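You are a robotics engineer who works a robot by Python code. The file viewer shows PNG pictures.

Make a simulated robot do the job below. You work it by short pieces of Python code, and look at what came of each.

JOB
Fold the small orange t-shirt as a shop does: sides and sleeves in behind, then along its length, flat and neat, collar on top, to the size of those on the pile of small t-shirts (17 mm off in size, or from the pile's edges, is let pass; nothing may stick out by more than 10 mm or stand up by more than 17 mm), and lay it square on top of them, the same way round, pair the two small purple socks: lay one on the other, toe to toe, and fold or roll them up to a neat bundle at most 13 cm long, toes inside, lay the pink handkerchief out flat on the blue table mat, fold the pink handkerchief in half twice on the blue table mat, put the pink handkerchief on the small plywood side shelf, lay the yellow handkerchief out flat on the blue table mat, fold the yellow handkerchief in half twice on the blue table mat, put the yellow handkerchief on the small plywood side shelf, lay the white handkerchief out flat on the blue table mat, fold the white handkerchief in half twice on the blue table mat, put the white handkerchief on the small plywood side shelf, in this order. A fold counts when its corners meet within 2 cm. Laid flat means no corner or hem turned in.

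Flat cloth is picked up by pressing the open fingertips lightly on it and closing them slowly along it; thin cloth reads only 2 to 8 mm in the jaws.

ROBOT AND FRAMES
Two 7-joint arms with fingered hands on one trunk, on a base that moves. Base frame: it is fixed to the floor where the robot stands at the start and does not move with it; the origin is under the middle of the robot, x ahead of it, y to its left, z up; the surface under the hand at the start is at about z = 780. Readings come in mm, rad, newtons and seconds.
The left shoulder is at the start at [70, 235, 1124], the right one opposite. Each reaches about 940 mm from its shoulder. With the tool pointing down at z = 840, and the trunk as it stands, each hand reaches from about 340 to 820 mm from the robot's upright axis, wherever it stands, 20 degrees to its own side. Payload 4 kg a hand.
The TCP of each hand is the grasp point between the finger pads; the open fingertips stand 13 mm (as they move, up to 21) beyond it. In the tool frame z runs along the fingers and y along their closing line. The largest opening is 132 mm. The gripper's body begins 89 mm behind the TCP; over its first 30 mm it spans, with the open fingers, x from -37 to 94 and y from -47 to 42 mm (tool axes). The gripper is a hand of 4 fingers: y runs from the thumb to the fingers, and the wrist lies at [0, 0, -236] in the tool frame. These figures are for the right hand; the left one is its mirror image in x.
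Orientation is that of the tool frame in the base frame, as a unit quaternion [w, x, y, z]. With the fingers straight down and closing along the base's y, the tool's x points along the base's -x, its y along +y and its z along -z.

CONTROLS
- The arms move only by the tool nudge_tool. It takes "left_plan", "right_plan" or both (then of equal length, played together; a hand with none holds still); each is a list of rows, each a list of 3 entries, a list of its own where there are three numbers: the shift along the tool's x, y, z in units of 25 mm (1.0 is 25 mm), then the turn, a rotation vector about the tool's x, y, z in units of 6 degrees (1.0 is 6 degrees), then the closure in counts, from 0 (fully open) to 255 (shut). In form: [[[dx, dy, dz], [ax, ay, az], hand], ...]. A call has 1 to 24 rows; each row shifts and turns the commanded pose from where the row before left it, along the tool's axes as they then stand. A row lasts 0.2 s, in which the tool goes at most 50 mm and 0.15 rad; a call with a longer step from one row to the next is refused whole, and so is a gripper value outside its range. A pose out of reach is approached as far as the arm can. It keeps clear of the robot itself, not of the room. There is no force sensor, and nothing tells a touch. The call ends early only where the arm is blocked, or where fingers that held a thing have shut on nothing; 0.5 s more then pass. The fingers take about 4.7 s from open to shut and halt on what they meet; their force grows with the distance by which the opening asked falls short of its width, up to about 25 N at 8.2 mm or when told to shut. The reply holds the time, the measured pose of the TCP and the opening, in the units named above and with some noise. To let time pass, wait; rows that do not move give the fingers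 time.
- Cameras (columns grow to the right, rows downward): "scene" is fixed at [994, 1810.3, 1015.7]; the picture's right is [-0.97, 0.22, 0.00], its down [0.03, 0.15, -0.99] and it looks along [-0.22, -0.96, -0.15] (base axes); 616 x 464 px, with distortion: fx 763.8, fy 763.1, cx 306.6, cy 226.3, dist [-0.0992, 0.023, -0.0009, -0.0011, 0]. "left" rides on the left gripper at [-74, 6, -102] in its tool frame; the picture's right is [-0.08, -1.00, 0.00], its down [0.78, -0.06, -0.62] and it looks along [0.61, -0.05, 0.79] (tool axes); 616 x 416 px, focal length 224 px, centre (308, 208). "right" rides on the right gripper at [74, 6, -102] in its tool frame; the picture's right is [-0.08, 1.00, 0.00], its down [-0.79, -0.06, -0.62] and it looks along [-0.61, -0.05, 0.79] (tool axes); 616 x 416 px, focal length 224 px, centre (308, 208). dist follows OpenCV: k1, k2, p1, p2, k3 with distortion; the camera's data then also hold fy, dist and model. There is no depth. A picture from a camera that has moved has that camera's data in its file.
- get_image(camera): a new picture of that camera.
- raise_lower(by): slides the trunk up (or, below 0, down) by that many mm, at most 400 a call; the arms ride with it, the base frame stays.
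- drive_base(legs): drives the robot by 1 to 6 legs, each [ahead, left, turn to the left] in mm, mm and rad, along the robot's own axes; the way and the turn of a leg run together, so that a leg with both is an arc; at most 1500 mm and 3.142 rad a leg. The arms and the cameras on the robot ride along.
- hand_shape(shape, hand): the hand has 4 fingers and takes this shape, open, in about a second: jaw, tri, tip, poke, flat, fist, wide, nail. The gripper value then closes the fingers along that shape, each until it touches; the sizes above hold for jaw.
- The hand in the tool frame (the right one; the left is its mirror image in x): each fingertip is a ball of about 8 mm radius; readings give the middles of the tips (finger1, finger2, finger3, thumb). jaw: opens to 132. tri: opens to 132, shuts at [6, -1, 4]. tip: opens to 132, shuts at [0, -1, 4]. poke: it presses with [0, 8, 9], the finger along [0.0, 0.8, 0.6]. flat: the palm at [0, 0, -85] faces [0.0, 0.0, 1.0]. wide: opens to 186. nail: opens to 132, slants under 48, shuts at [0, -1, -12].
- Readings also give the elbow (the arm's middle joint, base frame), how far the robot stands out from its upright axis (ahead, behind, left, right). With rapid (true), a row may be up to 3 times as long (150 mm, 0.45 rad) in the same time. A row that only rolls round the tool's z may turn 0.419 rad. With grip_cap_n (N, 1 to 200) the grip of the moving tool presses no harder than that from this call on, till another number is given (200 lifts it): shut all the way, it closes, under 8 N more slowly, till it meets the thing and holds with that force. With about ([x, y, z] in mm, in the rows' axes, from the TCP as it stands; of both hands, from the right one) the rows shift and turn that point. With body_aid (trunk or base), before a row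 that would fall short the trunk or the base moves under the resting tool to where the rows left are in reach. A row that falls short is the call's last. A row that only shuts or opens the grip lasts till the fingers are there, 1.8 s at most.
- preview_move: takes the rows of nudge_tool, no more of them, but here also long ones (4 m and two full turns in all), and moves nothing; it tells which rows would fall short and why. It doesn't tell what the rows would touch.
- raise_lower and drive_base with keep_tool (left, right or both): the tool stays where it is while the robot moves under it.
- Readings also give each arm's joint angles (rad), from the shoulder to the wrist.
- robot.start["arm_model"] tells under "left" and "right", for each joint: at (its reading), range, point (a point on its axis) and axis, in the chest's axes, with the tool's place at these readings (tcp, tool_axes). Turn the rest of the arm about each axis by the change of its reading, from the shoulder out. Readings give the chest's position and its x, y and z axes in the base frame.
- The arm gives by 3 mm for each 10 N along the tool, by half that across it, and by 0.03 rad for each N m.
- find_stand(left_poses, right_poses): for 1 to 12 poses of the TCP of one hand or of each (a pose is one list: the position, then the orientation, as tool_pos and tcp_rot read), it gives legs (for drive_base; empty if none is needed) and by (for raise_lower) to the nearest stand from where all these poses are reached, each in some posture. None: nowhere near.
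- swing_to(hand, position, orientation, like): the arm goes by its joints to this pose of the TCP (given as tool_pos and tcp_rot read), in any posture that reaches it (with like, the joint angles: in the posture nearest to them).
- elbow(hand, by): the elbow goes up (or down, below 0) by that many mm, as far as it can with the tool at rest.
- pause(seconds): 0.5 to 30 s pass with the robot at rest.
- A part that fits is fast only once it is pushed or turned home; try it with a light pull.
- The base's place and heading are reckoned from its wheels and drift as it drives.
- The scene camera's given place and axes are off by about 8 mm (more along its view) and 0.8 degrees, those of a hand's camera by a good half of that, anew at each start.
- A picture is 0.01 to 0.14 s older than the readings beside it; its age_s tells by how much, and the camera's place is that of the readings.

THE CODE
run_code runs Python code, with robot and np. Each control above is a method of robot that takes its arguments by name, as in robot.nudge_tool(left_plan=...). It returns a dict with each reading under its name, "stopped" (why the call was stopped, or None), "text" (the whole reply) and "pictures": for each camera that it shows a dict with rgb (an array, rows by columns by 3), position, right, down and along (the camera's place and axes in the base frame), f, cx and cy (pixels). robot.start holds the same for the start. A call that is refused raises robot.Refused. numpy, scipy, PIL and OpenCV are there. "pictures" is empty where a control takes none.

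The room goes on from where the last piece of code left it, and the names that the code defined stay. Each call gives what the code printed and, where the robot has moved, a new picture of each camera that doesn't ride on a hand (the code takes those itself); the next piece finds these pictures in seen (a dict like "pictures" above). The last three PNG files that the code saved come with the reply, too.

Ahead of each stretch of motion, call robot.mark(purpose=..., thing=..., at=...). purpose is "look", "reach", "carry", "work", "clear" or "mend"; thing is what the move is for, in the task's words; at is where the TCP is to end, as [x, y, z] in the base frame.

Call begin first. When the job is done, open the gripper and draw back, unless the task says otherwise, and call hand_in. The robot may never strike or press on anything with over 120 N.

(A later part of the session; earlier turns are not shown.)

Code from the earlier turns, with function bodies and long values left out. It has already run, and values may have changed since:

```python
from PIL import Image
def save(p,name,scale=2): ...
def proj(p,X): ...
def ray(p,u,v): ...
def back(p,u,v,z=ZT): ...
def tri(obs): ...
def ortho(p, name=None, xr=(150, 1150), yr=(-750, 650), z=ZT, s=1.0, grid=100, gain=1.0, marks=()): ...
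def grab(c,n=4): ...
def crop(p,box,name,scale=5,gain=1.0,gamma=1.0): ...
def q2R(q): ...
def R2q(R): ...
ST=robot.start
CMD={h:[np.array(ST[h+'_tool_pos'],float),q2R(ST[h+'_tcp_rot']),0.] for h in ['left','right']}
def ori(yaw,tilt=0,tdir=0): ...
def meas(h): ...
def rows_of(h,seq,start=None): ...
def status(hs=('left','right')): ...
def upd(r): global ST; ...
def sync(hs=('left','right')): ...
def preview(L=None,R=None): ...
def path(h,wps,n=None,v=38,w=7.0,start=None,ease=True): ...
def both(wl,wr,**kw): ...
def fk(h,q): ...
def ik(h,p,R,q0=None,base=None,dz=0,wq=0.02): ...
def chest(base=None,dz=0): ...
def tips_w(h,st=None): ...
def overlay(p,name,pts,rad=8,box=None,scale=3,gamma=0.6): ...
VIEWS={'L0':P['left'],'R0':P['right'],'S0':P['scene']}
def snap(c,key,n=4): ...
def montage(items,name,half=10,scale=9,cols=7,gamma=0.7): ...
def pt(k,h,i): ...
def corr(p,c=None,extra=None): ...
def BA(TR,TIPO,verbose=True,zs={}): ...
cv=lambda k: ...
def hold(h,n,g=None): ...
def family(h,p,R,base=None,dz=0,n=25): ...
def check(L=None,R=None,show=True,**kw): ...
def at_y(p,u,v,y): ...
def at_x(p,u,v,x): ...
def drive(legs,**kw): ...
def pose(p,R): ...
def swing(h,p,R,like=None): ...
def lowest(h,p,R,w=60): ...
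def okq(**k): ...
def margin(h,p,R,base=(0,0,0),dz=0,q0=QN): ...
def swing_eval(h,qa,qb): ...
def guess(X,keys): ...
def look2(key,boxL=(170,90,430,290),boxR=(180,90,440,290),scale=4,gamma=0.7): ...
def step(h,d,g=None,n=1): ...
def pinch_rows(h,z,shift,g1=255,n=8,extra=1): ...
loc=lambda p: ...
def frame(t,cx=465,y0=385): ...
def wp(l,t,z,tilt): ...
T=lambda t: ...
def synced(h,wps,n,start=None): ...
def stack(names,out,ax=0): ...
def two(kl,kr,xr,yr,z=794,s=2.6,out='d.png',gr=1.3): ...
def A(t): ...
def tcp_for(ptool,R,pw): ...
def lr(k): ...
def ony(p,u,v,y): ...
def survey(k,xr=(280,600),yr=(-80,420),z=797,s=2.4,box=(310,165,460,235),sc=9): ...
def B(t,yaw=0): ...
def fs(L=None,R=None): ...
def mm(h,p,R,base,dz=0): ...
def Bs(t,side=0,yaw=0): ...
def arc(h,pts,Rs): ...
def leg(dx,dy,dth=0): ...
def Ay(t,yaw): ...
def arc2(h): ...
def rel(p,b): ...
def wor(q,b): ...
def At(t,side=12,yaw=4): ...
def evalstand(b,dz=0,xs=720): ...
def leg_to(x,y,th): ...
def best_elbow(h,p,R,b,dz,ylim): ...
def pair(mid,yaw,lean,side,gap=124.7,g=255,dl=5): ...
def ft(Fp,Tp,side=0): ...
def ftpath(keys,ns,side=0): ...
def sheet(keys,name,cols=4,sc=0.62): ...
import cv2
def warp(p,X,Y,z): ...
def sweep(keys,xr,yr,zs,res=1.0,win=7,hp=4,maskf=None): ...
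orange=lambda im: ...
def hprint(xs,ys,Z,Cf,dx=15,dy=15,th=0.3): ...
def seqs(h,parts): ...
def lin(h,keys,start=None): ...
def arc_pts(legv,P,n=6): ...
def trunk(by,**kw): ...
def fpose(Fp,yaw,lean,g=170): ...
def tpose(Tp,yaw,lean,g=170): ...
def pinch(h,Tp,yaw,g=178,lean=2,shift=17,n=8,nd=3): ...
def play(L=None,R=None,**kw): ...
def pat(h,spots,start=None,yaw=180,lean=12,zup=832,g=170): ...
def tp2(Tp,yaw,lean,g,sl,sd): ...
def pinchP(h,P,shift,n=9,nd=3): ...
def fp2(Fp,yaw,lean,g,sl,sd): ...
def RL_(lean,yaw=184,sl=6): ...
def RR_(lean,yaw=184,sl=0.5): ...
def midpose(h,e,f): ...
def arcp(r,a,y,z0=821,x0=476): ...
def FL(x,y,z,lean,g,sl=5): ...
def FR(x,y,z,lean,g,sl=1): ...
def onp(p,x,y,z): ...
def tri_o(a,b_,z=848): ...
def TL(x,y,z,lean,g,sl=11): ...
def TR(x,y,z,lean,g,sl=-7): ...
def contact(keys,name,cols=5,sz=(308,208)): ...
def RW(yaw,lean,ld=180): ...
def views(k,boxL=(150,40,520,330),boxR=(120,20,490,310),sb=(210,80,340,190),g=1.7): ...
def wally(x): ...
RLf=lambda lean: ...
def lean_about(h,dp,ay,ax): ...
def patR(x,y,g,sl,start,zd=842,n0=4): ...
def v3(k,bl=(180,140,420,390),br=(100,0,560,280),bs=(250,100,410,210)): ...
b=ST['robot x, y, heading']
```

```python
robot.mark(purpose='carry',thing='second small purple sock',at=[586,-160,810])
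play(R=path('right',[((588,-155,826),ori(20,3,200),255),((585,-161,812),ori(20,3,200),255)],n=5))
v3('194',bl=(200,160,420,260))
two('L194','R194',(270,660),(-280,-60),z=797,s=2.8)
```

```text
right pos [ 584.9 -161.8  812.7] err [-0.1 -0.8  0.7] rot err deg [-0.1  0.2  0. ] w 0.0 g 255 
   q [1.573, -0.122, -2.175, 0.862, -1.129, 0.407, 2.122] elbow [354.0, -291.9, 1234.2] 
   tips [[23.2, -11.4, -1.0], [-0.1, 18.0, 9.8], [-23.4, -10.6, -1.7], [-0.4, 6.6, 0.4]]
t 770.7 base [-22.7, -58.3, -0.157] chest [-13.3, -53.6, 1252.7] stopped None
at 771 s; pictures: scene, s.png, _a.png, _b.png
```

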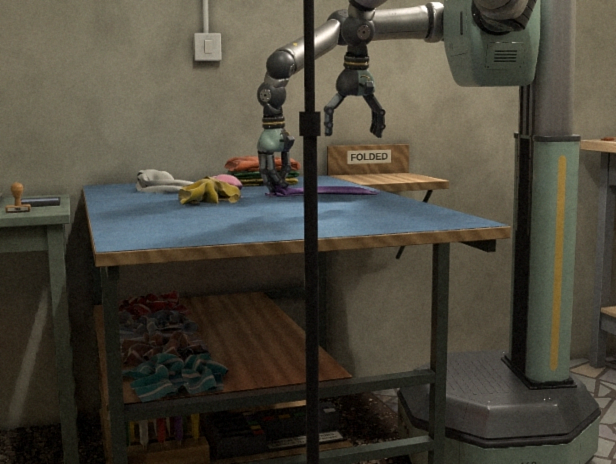

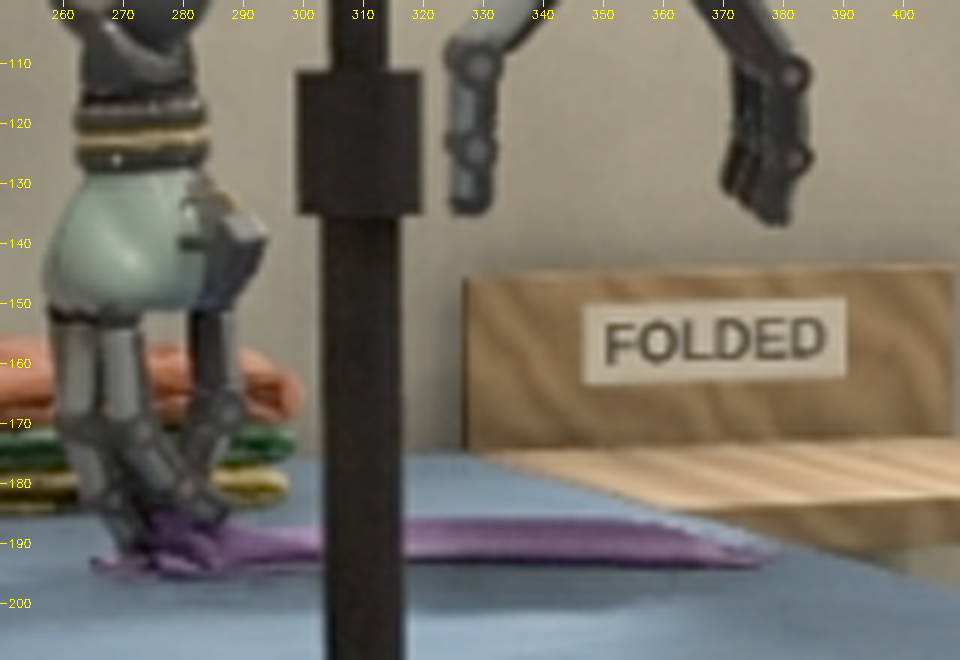

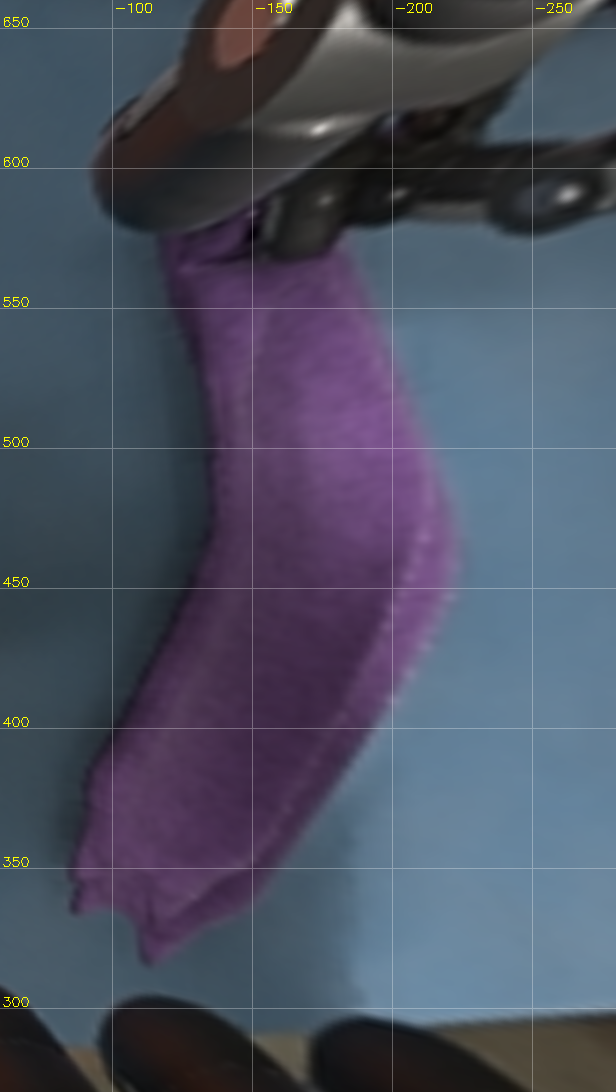

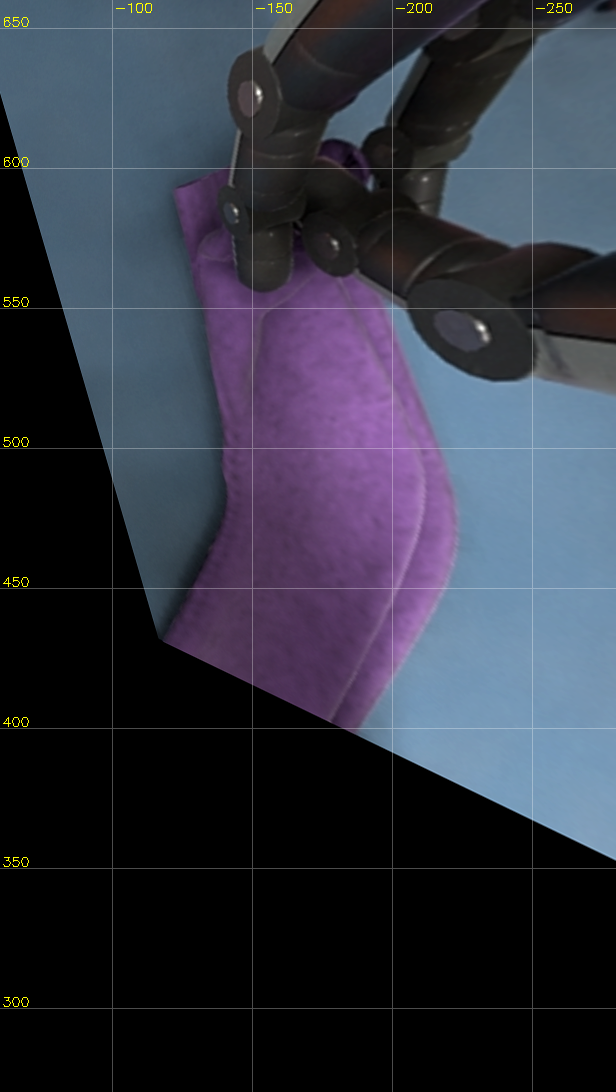

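```python
robot.mark(purpose='clear',thing='second small purple sock',at=[600,-156,900])
u=np.array([np.cos(np.radians(20)),np.sin(np.radians(20)),0]); P=CMD['right'][0].copy()
s=lin('right',[(P+u*8+[0,0,1],ori(20,2,200),215,4),(P+u*22+[0,0,4],ori(20,0,200),165,5)])
s+=path('right',[(P+u*22+[0,0,40],ori(20),165),((560,-200,930),ori(35),150)],n=5,start=s[-1])
play(R=s)
v3('195',bl=(200,160,420,260),bs=(250,150,410,210))
two('L195','R195',(270,660),(-280,-60),z=797,s=2.8)
```

```text
right pos [ 560.9 -199.5  930.4] err [0.9 0.5 0.4] rot err deg [ 0.1 -0.1  0.3] w 53.9 g 150 
   q [1.845, 0.15, -2.063, 1.347, -1.175, 0.356, 1.998] elbow [336.0, -383.2, 1330.0] 
   tips [[23.3, 35.0, 5.2], [-0.5, 35.1, 5.4], [-22.5, 34.9, 4.8], [-0.8, -35.9, 2.4]]
t 774.1 base [-22.7, -58.3, -0.157] chest [-13.5, -53.8, 1252.1] stopped None
at 774 s; pictures: scene, s.png, _a.png, _b.png
```

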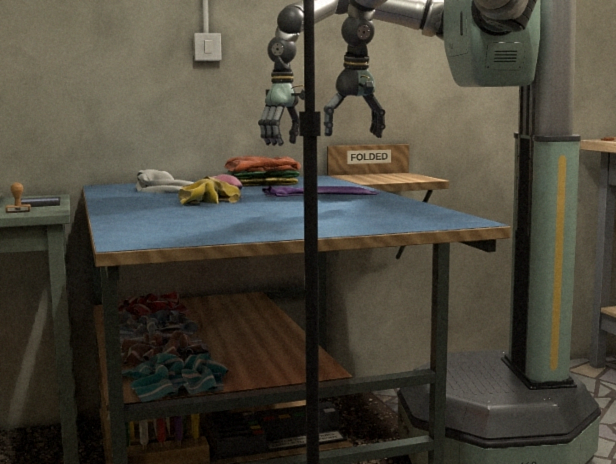

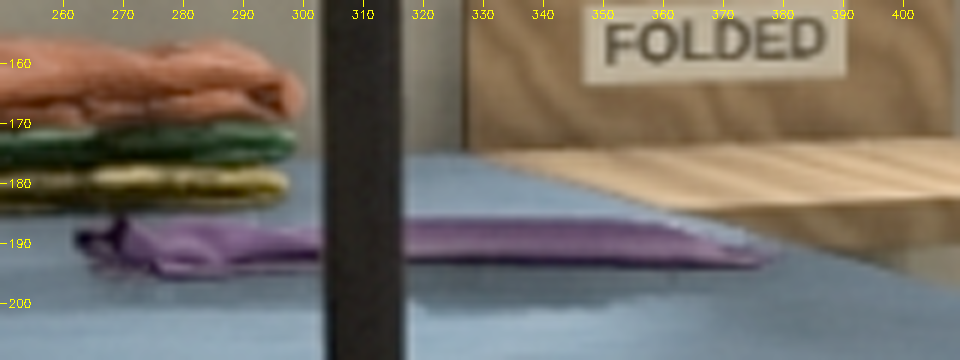

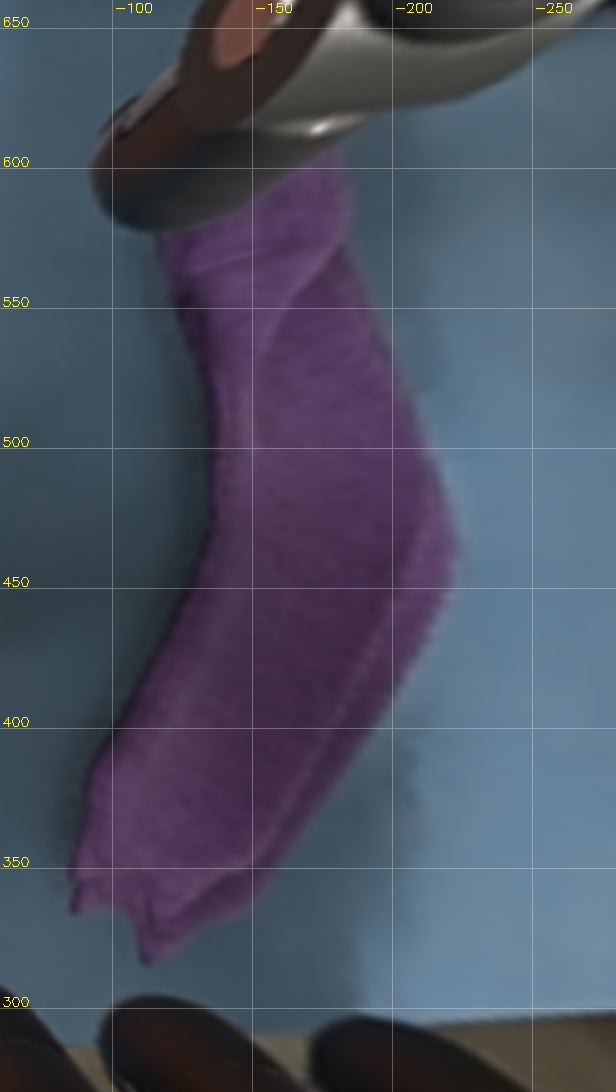

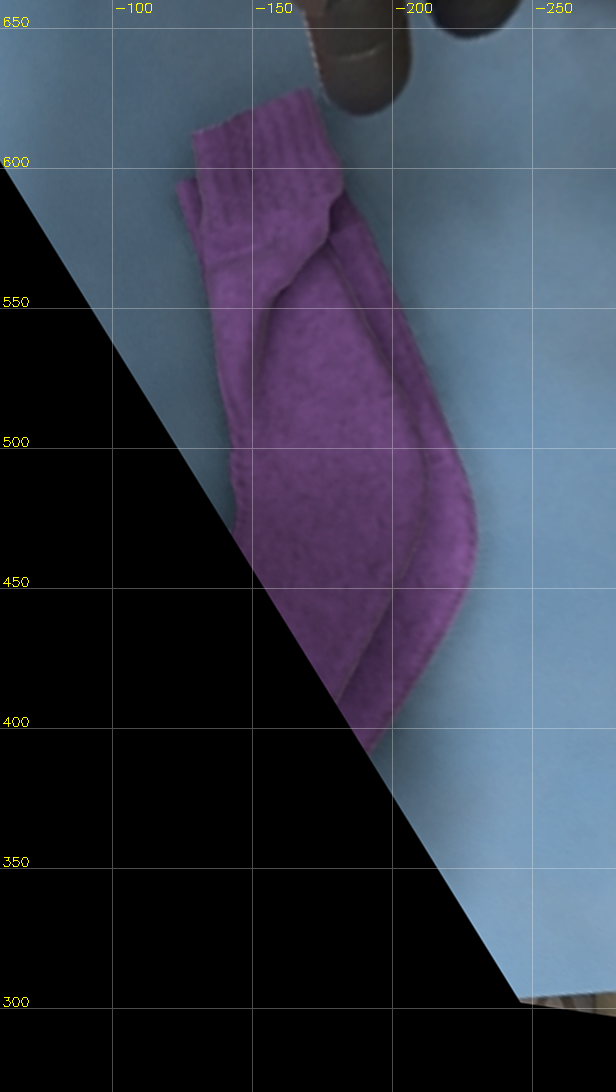

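```python
snap('right','R195',n=16); snap('left','L195',n=16)
crop(VIEWS['R195'],(150,0,420,160),'r.png',scale=5,gain=2.4,gamma=0.85)
crop(VIEWS['L195'],(210,165,410,250),'l.png',scale=7,gain=2.2,gamma=0.85)
```

```text
at 774 s; pictures: r.png, l.png
```

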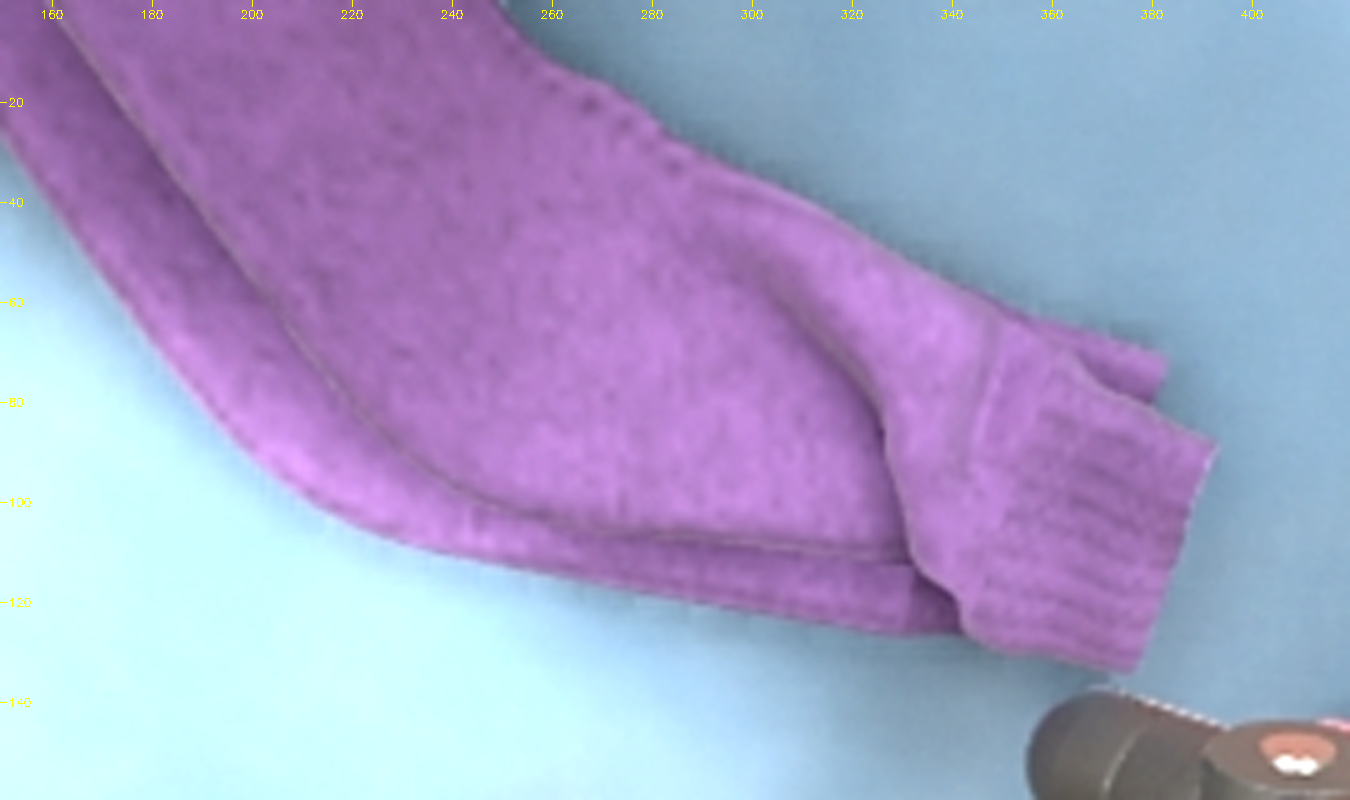

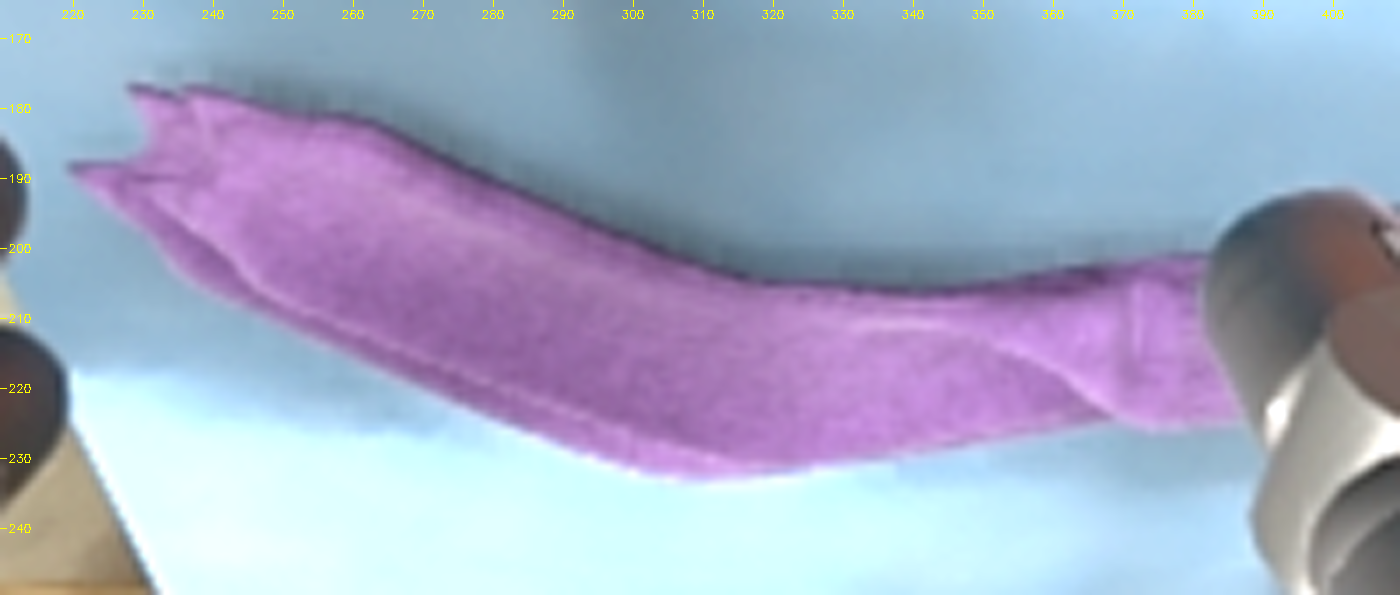

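```python
ks=[k for k in VIEWS if isinstance(k,str) and k[1:].isdigit() and 178<=int(k[1:])<=188]; print(ks)
for k in ks:
    if k[0]=='R': st=VIEWS[k]['st']; print(k,st['right_tool_pos'],st['right_width'])
ims=[]
for k in [k for k in ks if k[0]=='R'][-8:]:
    im=np.clip(VIEWS[k]['rgb']*1.6,0,255).astype(np.uint8).copy(); cv2.putText(im,k,(5,25),0,0.8,(255,255,0),2); ims.append(im)
while len(ims)%2: ims.append(ims[-1]*0)
Image.fromarray(np.vstack([np.hstack(ims[i:i+2]) for i in range(0,len(ims),2)])).save('a.png')
```

```text
['L178', 'R178', 'S178', 'L179', 'R179', 'S179', 'L180', 'R180', 'S180', 'L181', 'R181', 'S181', 'S182', 'L182', 'R182', 'L183', 'R183', 'S183', 'L184', 'R184', 'S184', 'L185', 'R185', 'S185', 'L186', 'R186', 'S186', 'L187', 'R187', 'L188', 'R188', 'S188']
R178 [634.3, -551.5, 947.0] 68.9
R179 [495.2, -557.5, 898.7] 35.0
R180 [495.7, -556.6, 858.3] 2.4
R181 [477.5, -558.6, 861.3] 0.0
R182 [469.4, -554.0, 876.0] 33.6
R183 [482.6, -525.7, 888.7] 35.3
R184 [593.1, -512.5, 904.1] 28.0
R185 [539.1, -472.4, 958.9] 99.8
R186 [535.1, -307.1, 958.9] 100.4
R187 [590.3, -294.6, 851.0] 0.0
R188 [400.1, -175.2, 1112.8] 0.0
at 774 s; pictures: a.png
```

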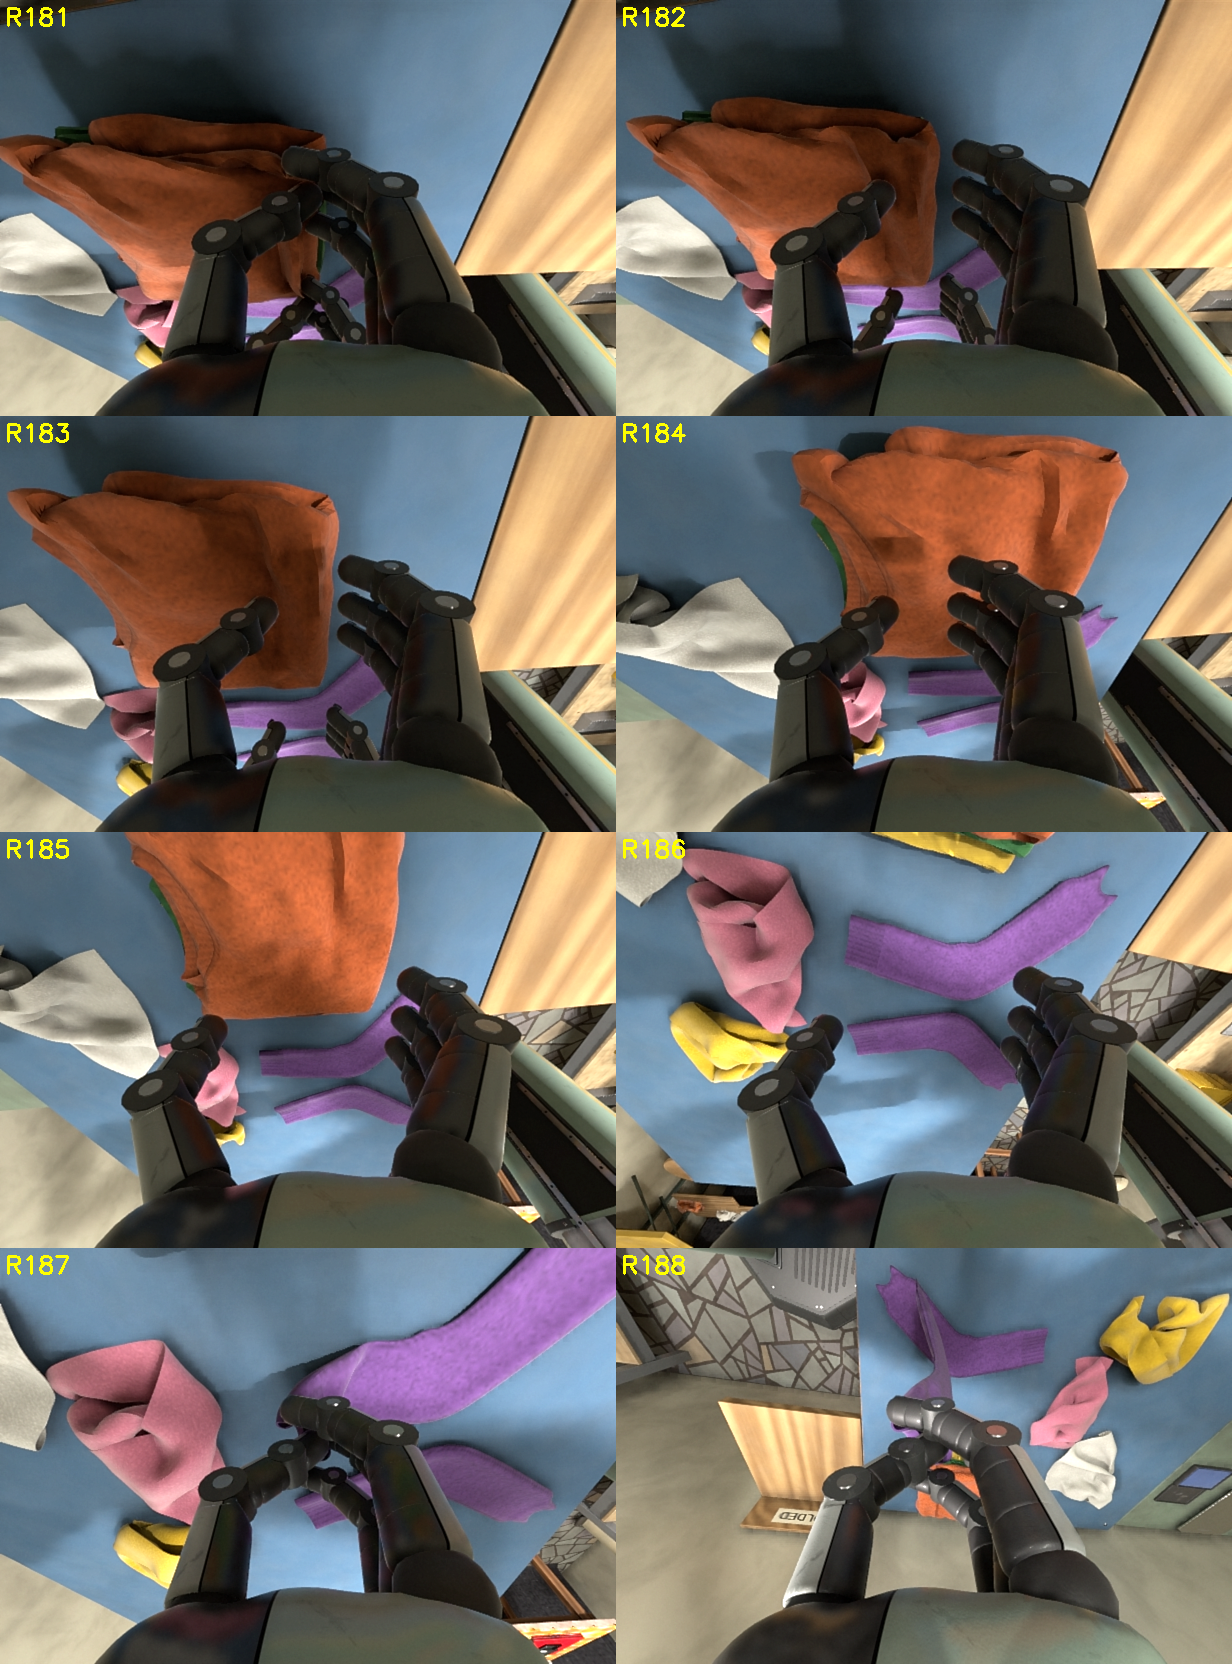

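```python
from matplotlib.path import Path as MP
```

```text
Traceback (most recent call last):
  File "code337", line 1, in <module>
    from matplotlib.path import Path as MP
ModuleNotFoundError: No module named 'matplotlib'
at 774 s; pictures: none, as the robot has not moved
```

```python
from scipy.spatial import ConvexHull
from scipy.spatial.distance import pdist
OA=np.array([(330,-96),(372,-102),(466,-160),(500,-158),(560,-136),(597,-123),(618,-176),(500,-222),(465,-234),(440,-225),(335,-155),(311,-123),(332,-112)],float)
OB=np.array([(343,-90),(385,-96),(475,-143),(520,-140),(612,-128),(628,-170),(572,-178),(490,-212),(460,-205),(350,-150),(326,-118),(345,-107)],float)
def dens(O,n=12): return np.vstack([np.linspace(O[i],O[(i+1)%len(O)],n,endpoint=False) for i in range(len(O))])
PA,PB=dens(OA),dens(OB); PP=np.vstack([PA,PB])
def fold2(P,x1,t1,x2,t2,r1=5,r2=5):
    n1=np.array([np.cos(np.radians(t1)),np.sin(np.radians(t1))]); n2=np.array([np.cos(np.radians(t2)),np.sin(np.radians(t2))])
    c1=np.array([x1,-150]); c2=np.array([x2,-175]); Q=P.copy()
    d1=(P-c1)@n1; m1=d1<0; Q[m1]-=2*d1[m1,None]*n1; dd=(Q-c1)@n1; k=(np.abs(d1)<1); 
    d2=(Q-c2)@n2; m2=d2>0; Q[m2]-=2*d2[m2,None]*n2
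    dd=(Q-c2)@n2; k=dd>-r2; Q[k]-=(dd[k,None]+r2)*n2
    return Q,(m1&m2).sum(),d2[m1].max()
def cost(v):
    Q,bad,over=fold2(PP,*v); H=Q[ConvexHull(Q).vertices]; return pdist(H).max()+2*max(0,over+8)
from scipy.optimize import differential_evolution
r=differential_evolution(cost,[(380,440),(-45,0),(490,540),(-10,30)],seed=0,tol=1e-3); print(r.x,r.fun)
def showfold(v,name):
    Q,_,ov=fold2(PP,*v); im=np.full((700,1100,3),255,np.uint8); f=lambda P:np.stack([(P[:,0]-290)*3,(-60-P[:,1])*3],1).astype(np.int32)
    cv2.polylines(im,[f(PA),f(PB)],True,(180,180,180),1); cv2.polylines(im,[f(Q[:len(PA)])],True,(255,0,0),2); cv2.polylines(im,[f(Q[len(PA):])],True,(0,0,255),1)
    Image.fromarray(im).save(name); print(v,'rect',cv2.minAreaRect(Q.astype(np.float32))[1],'diam',pdist(Q).max(),'toe over',ov,'toe A->',fold2(np.array([[320,-109.],[607,-150],[620,-149]]),*v)[0])
showfold(r.x,'a.png'); showfold([405,-22,515,8],'b.png')
```

```text
[417.7 -30.6 512.9  11.4] 121.21331254029127
[417.7 -30.6 512.9  11.4] rect (99.01224517822266, 120.51144409179688) diam 121.21331254029127 toe over -8.771538220463249 toe A-> [[ 500.8 -215.9]
 [ 416.5 -188.3]
 [ 404.1 -192.4]]
[405, -22, 515, 8] rect (100.88795471191406, 126.86474609375) diam 136.11037457736188 toe over -16.72296869338377 toe A-> [[ 494.6 -179.6]
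 [ 419.7 -176.3]
 [ 406.9 -178.9]]
at 774 s; pictures: a.png, b.png
```

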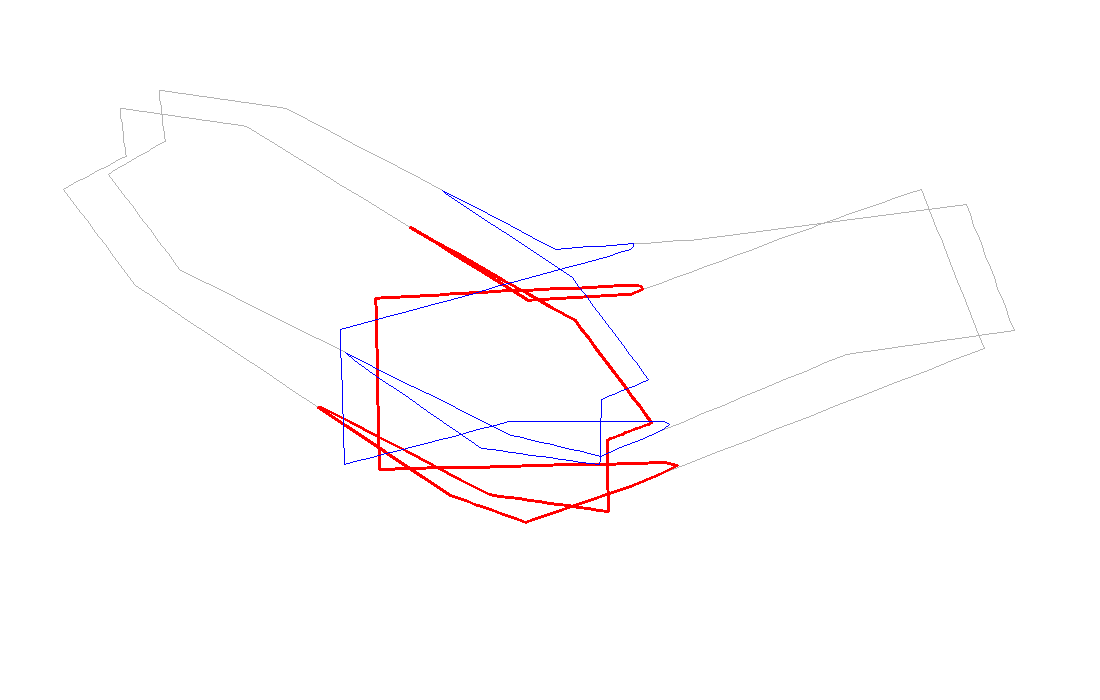

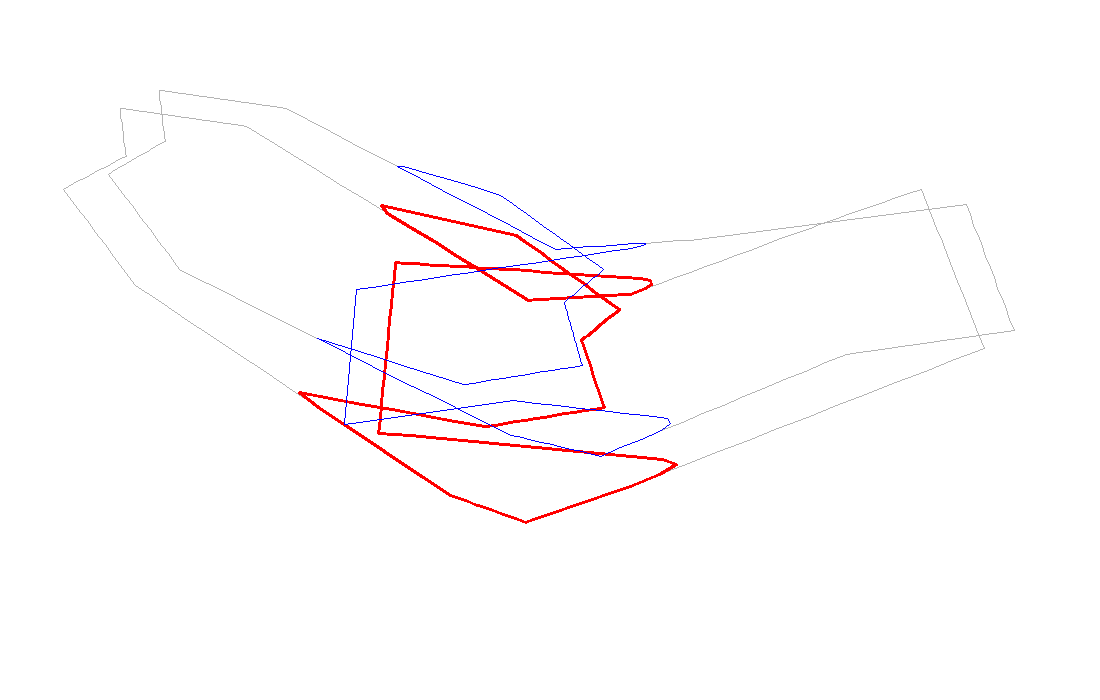

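```python
robot.mark(purpose='reach',thing='toes of the two small purple socks',at=[343,-119,800])
P0=fpose((316,-99.5,812),145,7,158)
wl=[((385,-55,900),ori(158,6,290),130),(P0[0]+[0,0,18],P0[1],158),P0]
wr=[((600,-250,960),ori(20),150)]
l,r=both(wl,wr); print(len(l))
play(L=l,R=r)
snap('left','L196',n=8); snap('right','R196',n=8); snap('scene','S196',n=10)
crop(VIEWS['L196'],(150,20,480,300),'l.png',scale=3.5,gain=1.8,gamma=0.8)
ortho(cv('L196'),'a.png',z=792,xr=(280,460),yr=(-220,-40),s=5,grid=20,gain=1.6,marks=[(316,-99.5),(371,-138.5)])
```

```text
9
left pos [ 342.9 -119.3  820.6] err [ 0.2 -1.1 -0.4] rot err deg [0.  0.2 0.1] w 49.3 g 158 
   q [1.669, 0.096, -2.08, 2.061, -1.073, -0.264, -0.115] elbow [427.0, 110.9, 1269.0] 
   tips [[-23.4, 33.1, 5.0], [-0.3, 33.5, 6.7], [23.4, 32.3, 5.1], [0.1, -35.0, 4.4]]
right pos [ 600.7 -250.1  960.9] err [ 0.7 -0.1  0.9] rot err deg [ 0.2  0.  -0. ] w 53.9 g 150 
   q [1.854, 0.155, -2.073, 1.136, -1.257, 0.443, 2.044] elbow [335.1, -383.9, 1333.0] 
   tips [[23.3, 35.0, 5.2], [-0.5, 35.1, 5.4], [-22.5, 34.9, 4.8], [-0.8, -35.9, 2.4]]
t 776.3 base [-22.7, -58.3, -0.157] chest [-13.7, -54.9, 1252.4] stopped None
at 776 s; pictures: scene, l.png, a.png
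```

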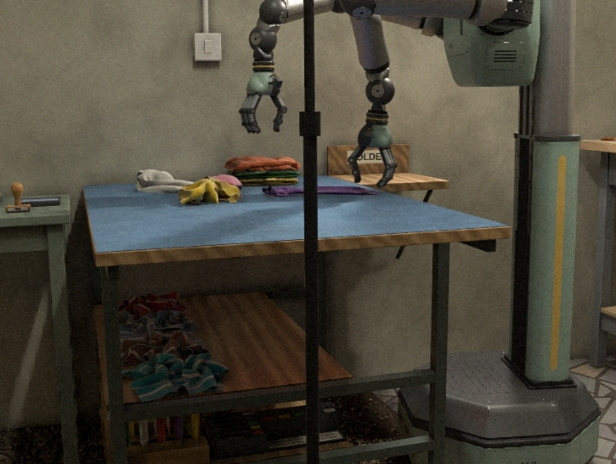

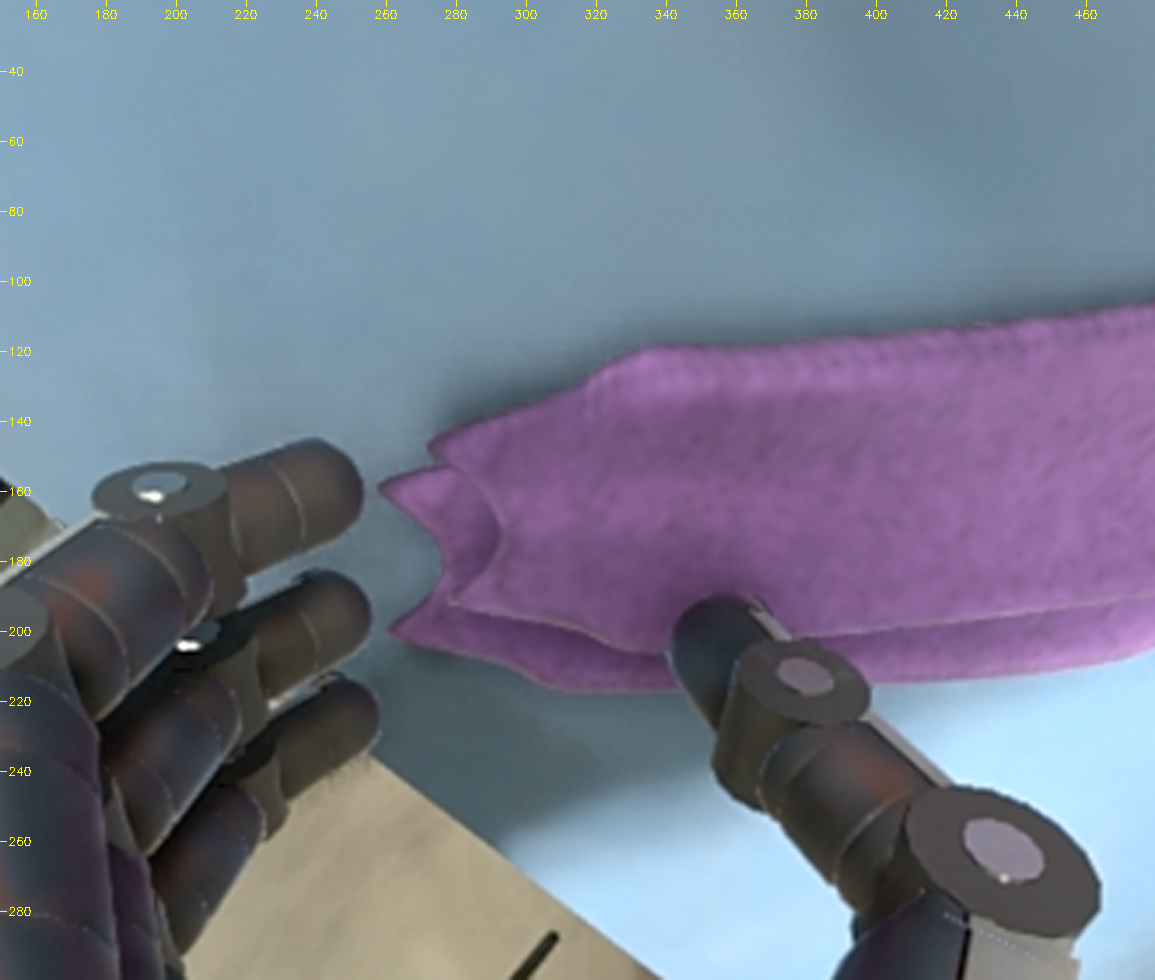

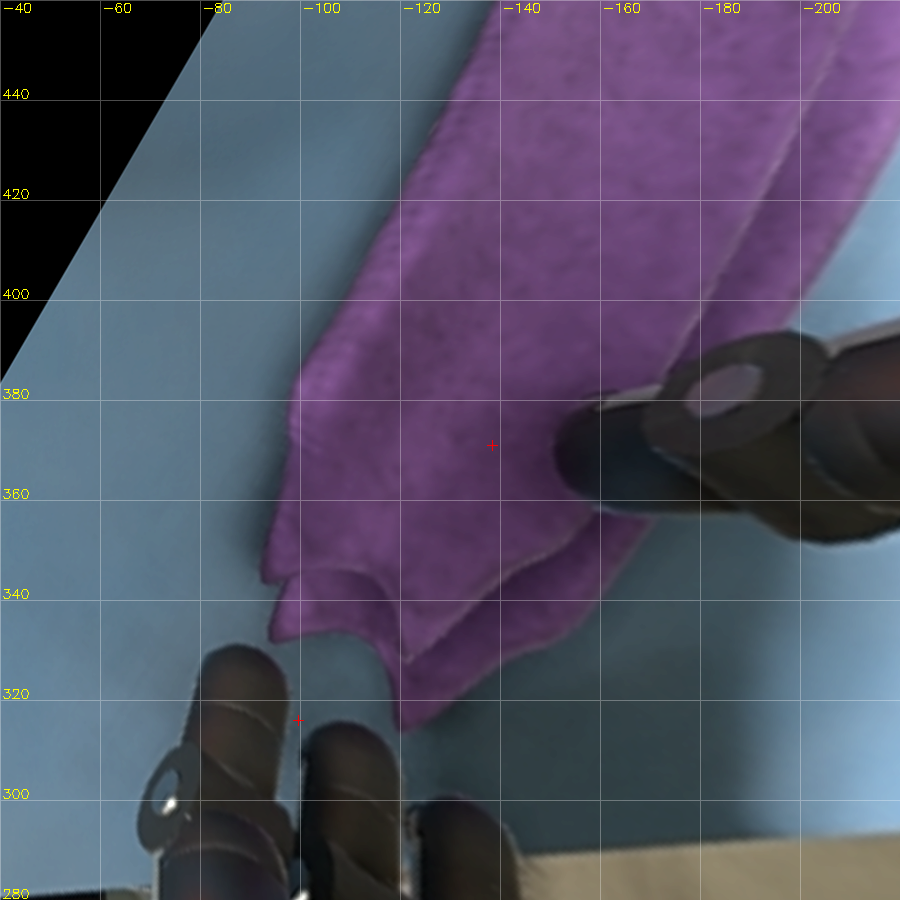

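```python
robot.mark(purpose='reach',thing='toes of the two small purple socks',at=[364,-133,798])
Pa=fpose((316,-99,790.5),145,7,158); Pb=fpose((355,-126.5,790.5),145,12,255)
s=path('left',[Pa],n=3); s+=lin('left',[Pb+(11,),Pb+(2,)],start=s[-1])
play(L=s)
print(tips_w('left'))
robot.mark(purpose='work',thing='fold the two small purple socks',at=[372,-139,850])
play(L=lin('left',[((372,-139,850),ori(146,4,326),255,4)]))
snap('left','L197',n=8); snap('right','R197',n=8); snap('scene','S197',n=10)
crop(VIEWS['L197'],(180,20,540,300),'l.png',scale=3.2,gain=1.8,gamma=0.8)
crop(VIEWS['S197'],(290,130,400,205),'s.png',scale=10,gamma=0.7)
```

```text
left pos [ 360.8 -132.   798.7] err [ 0.  -1.4  1.6] rot err deg [ 0.3  0.2 -0.1] w 2.8 g 255.0 
   q [1.618, 0.086, -2.121, 2.011, -1.026, -0.386, -0.166] elbow [427.1, 108.0, 1251.0] 
   tips [[-23.0, -2.1, 0.2], [-0.8, 14.0, 5.6], [23.2, -1.7, 0.3], [0.3, -0.7, -1.9]]
t 779.9 base [-22.7, -58.3, -0.157] chest [-14.0, -54.8, 1252.4] stopped None
[[ 375.7 -114.4  799. ]
 [ 351.  -124.1  790.4]
 [ 348.9 -152.   798.7]
 [ 360.9 -132.4  800.7]]
left pos [ 372.3 -141.   849.9] err [ 0.3 -2.  -0.1] rot err deg [-0.1  0.2  0.1] w 0.0 g 255.0 
   q [1.721, 0.086, -2.021, 1.946, -1.101, -0.087, -0.178] elbow [424.1, 106.0, 1290.1] 
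   tips [[-23.7, -5.4, 0.1], [0.7, 14.7, 6.6], [23.2, -4.2, 0.2], [0.0, 1.3, -2.0]]
t 781.2 base [-22.7, -58.3, -0.157] chest [-13.6, -55.2, 1253.3] stopped None
at 781 s; pictures: scene, l.png, s.png
```

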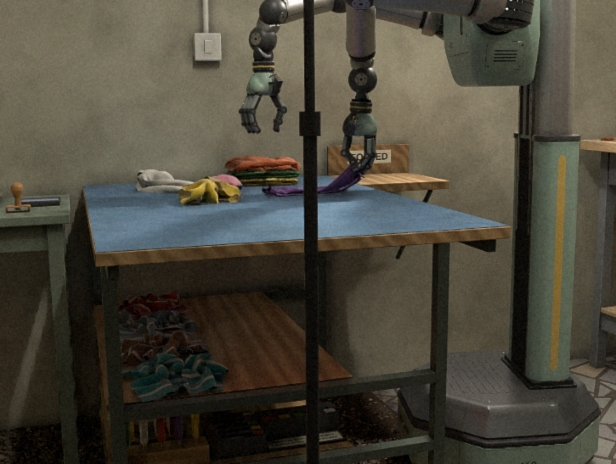

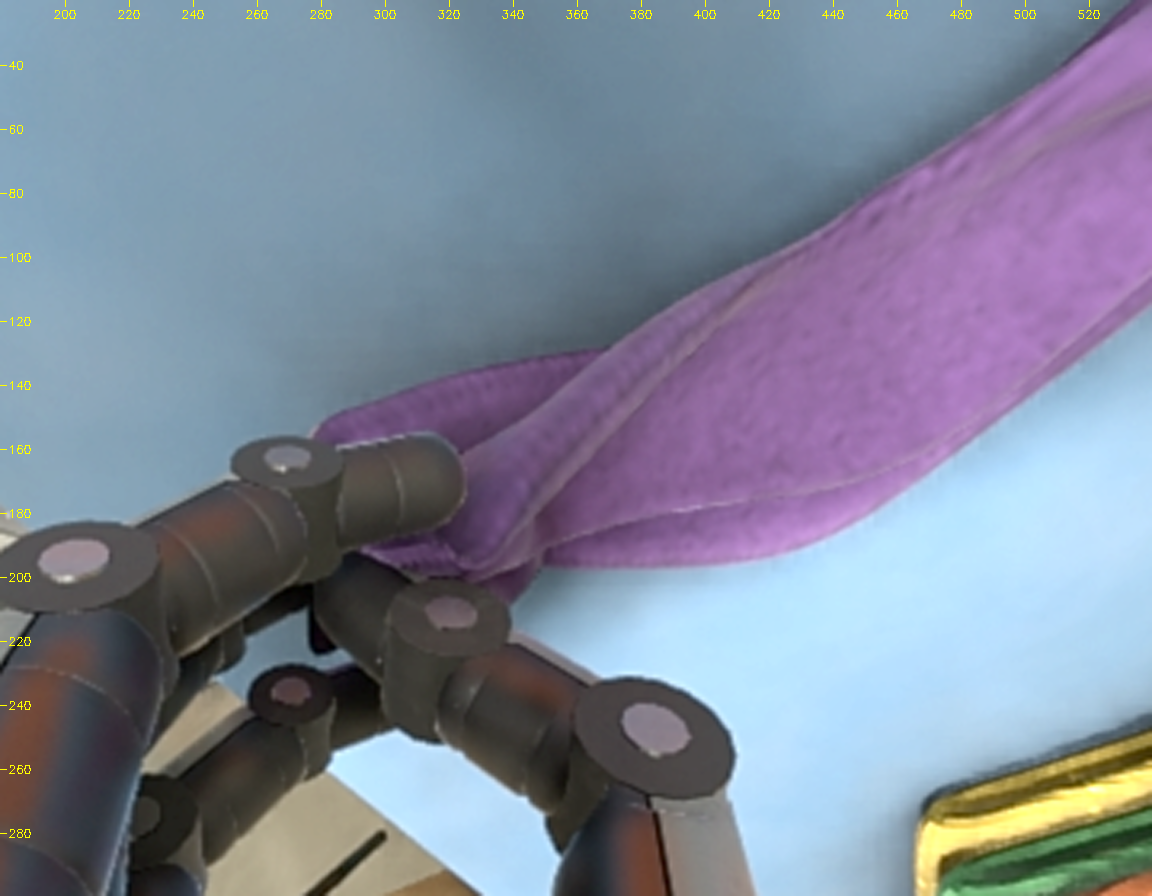

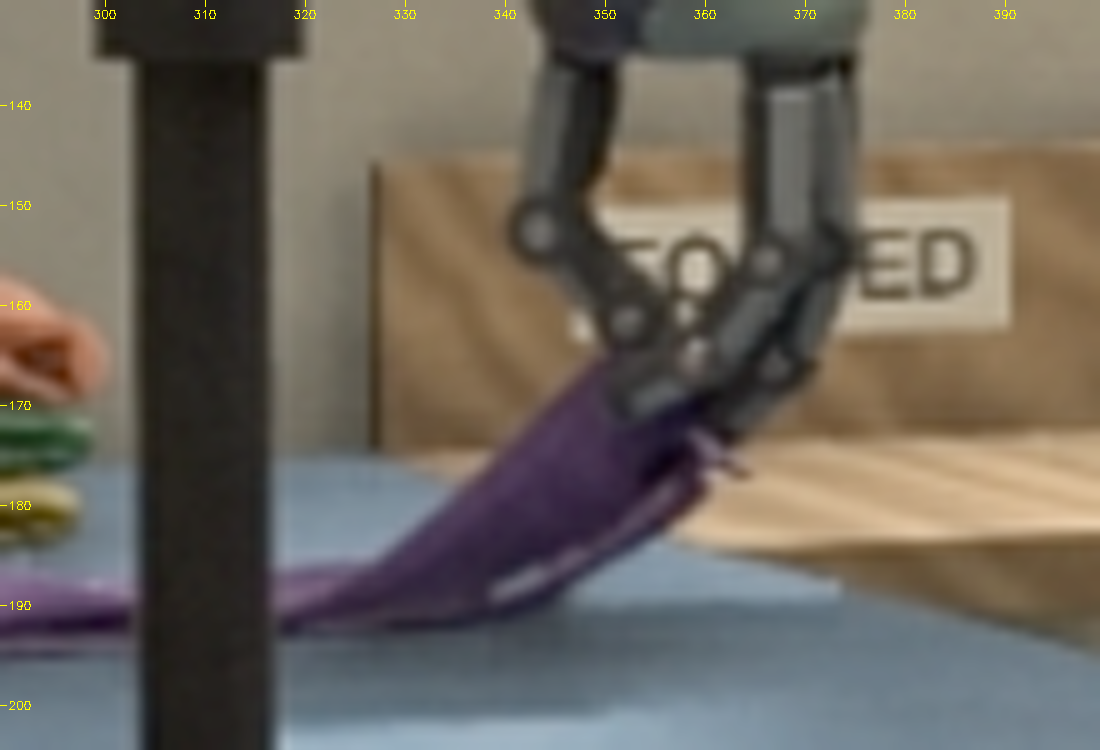

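```python
two('L197','R197',(300,680),(-280,-60),z=795,s=2.8,gr=1.8)
crop(VIEWS['S197'],(250,150,380,205),'s.png',scale=9,gamma=0.7)
```

```text
at 781 s; pictures: _a.png, _b.png, s.png
```

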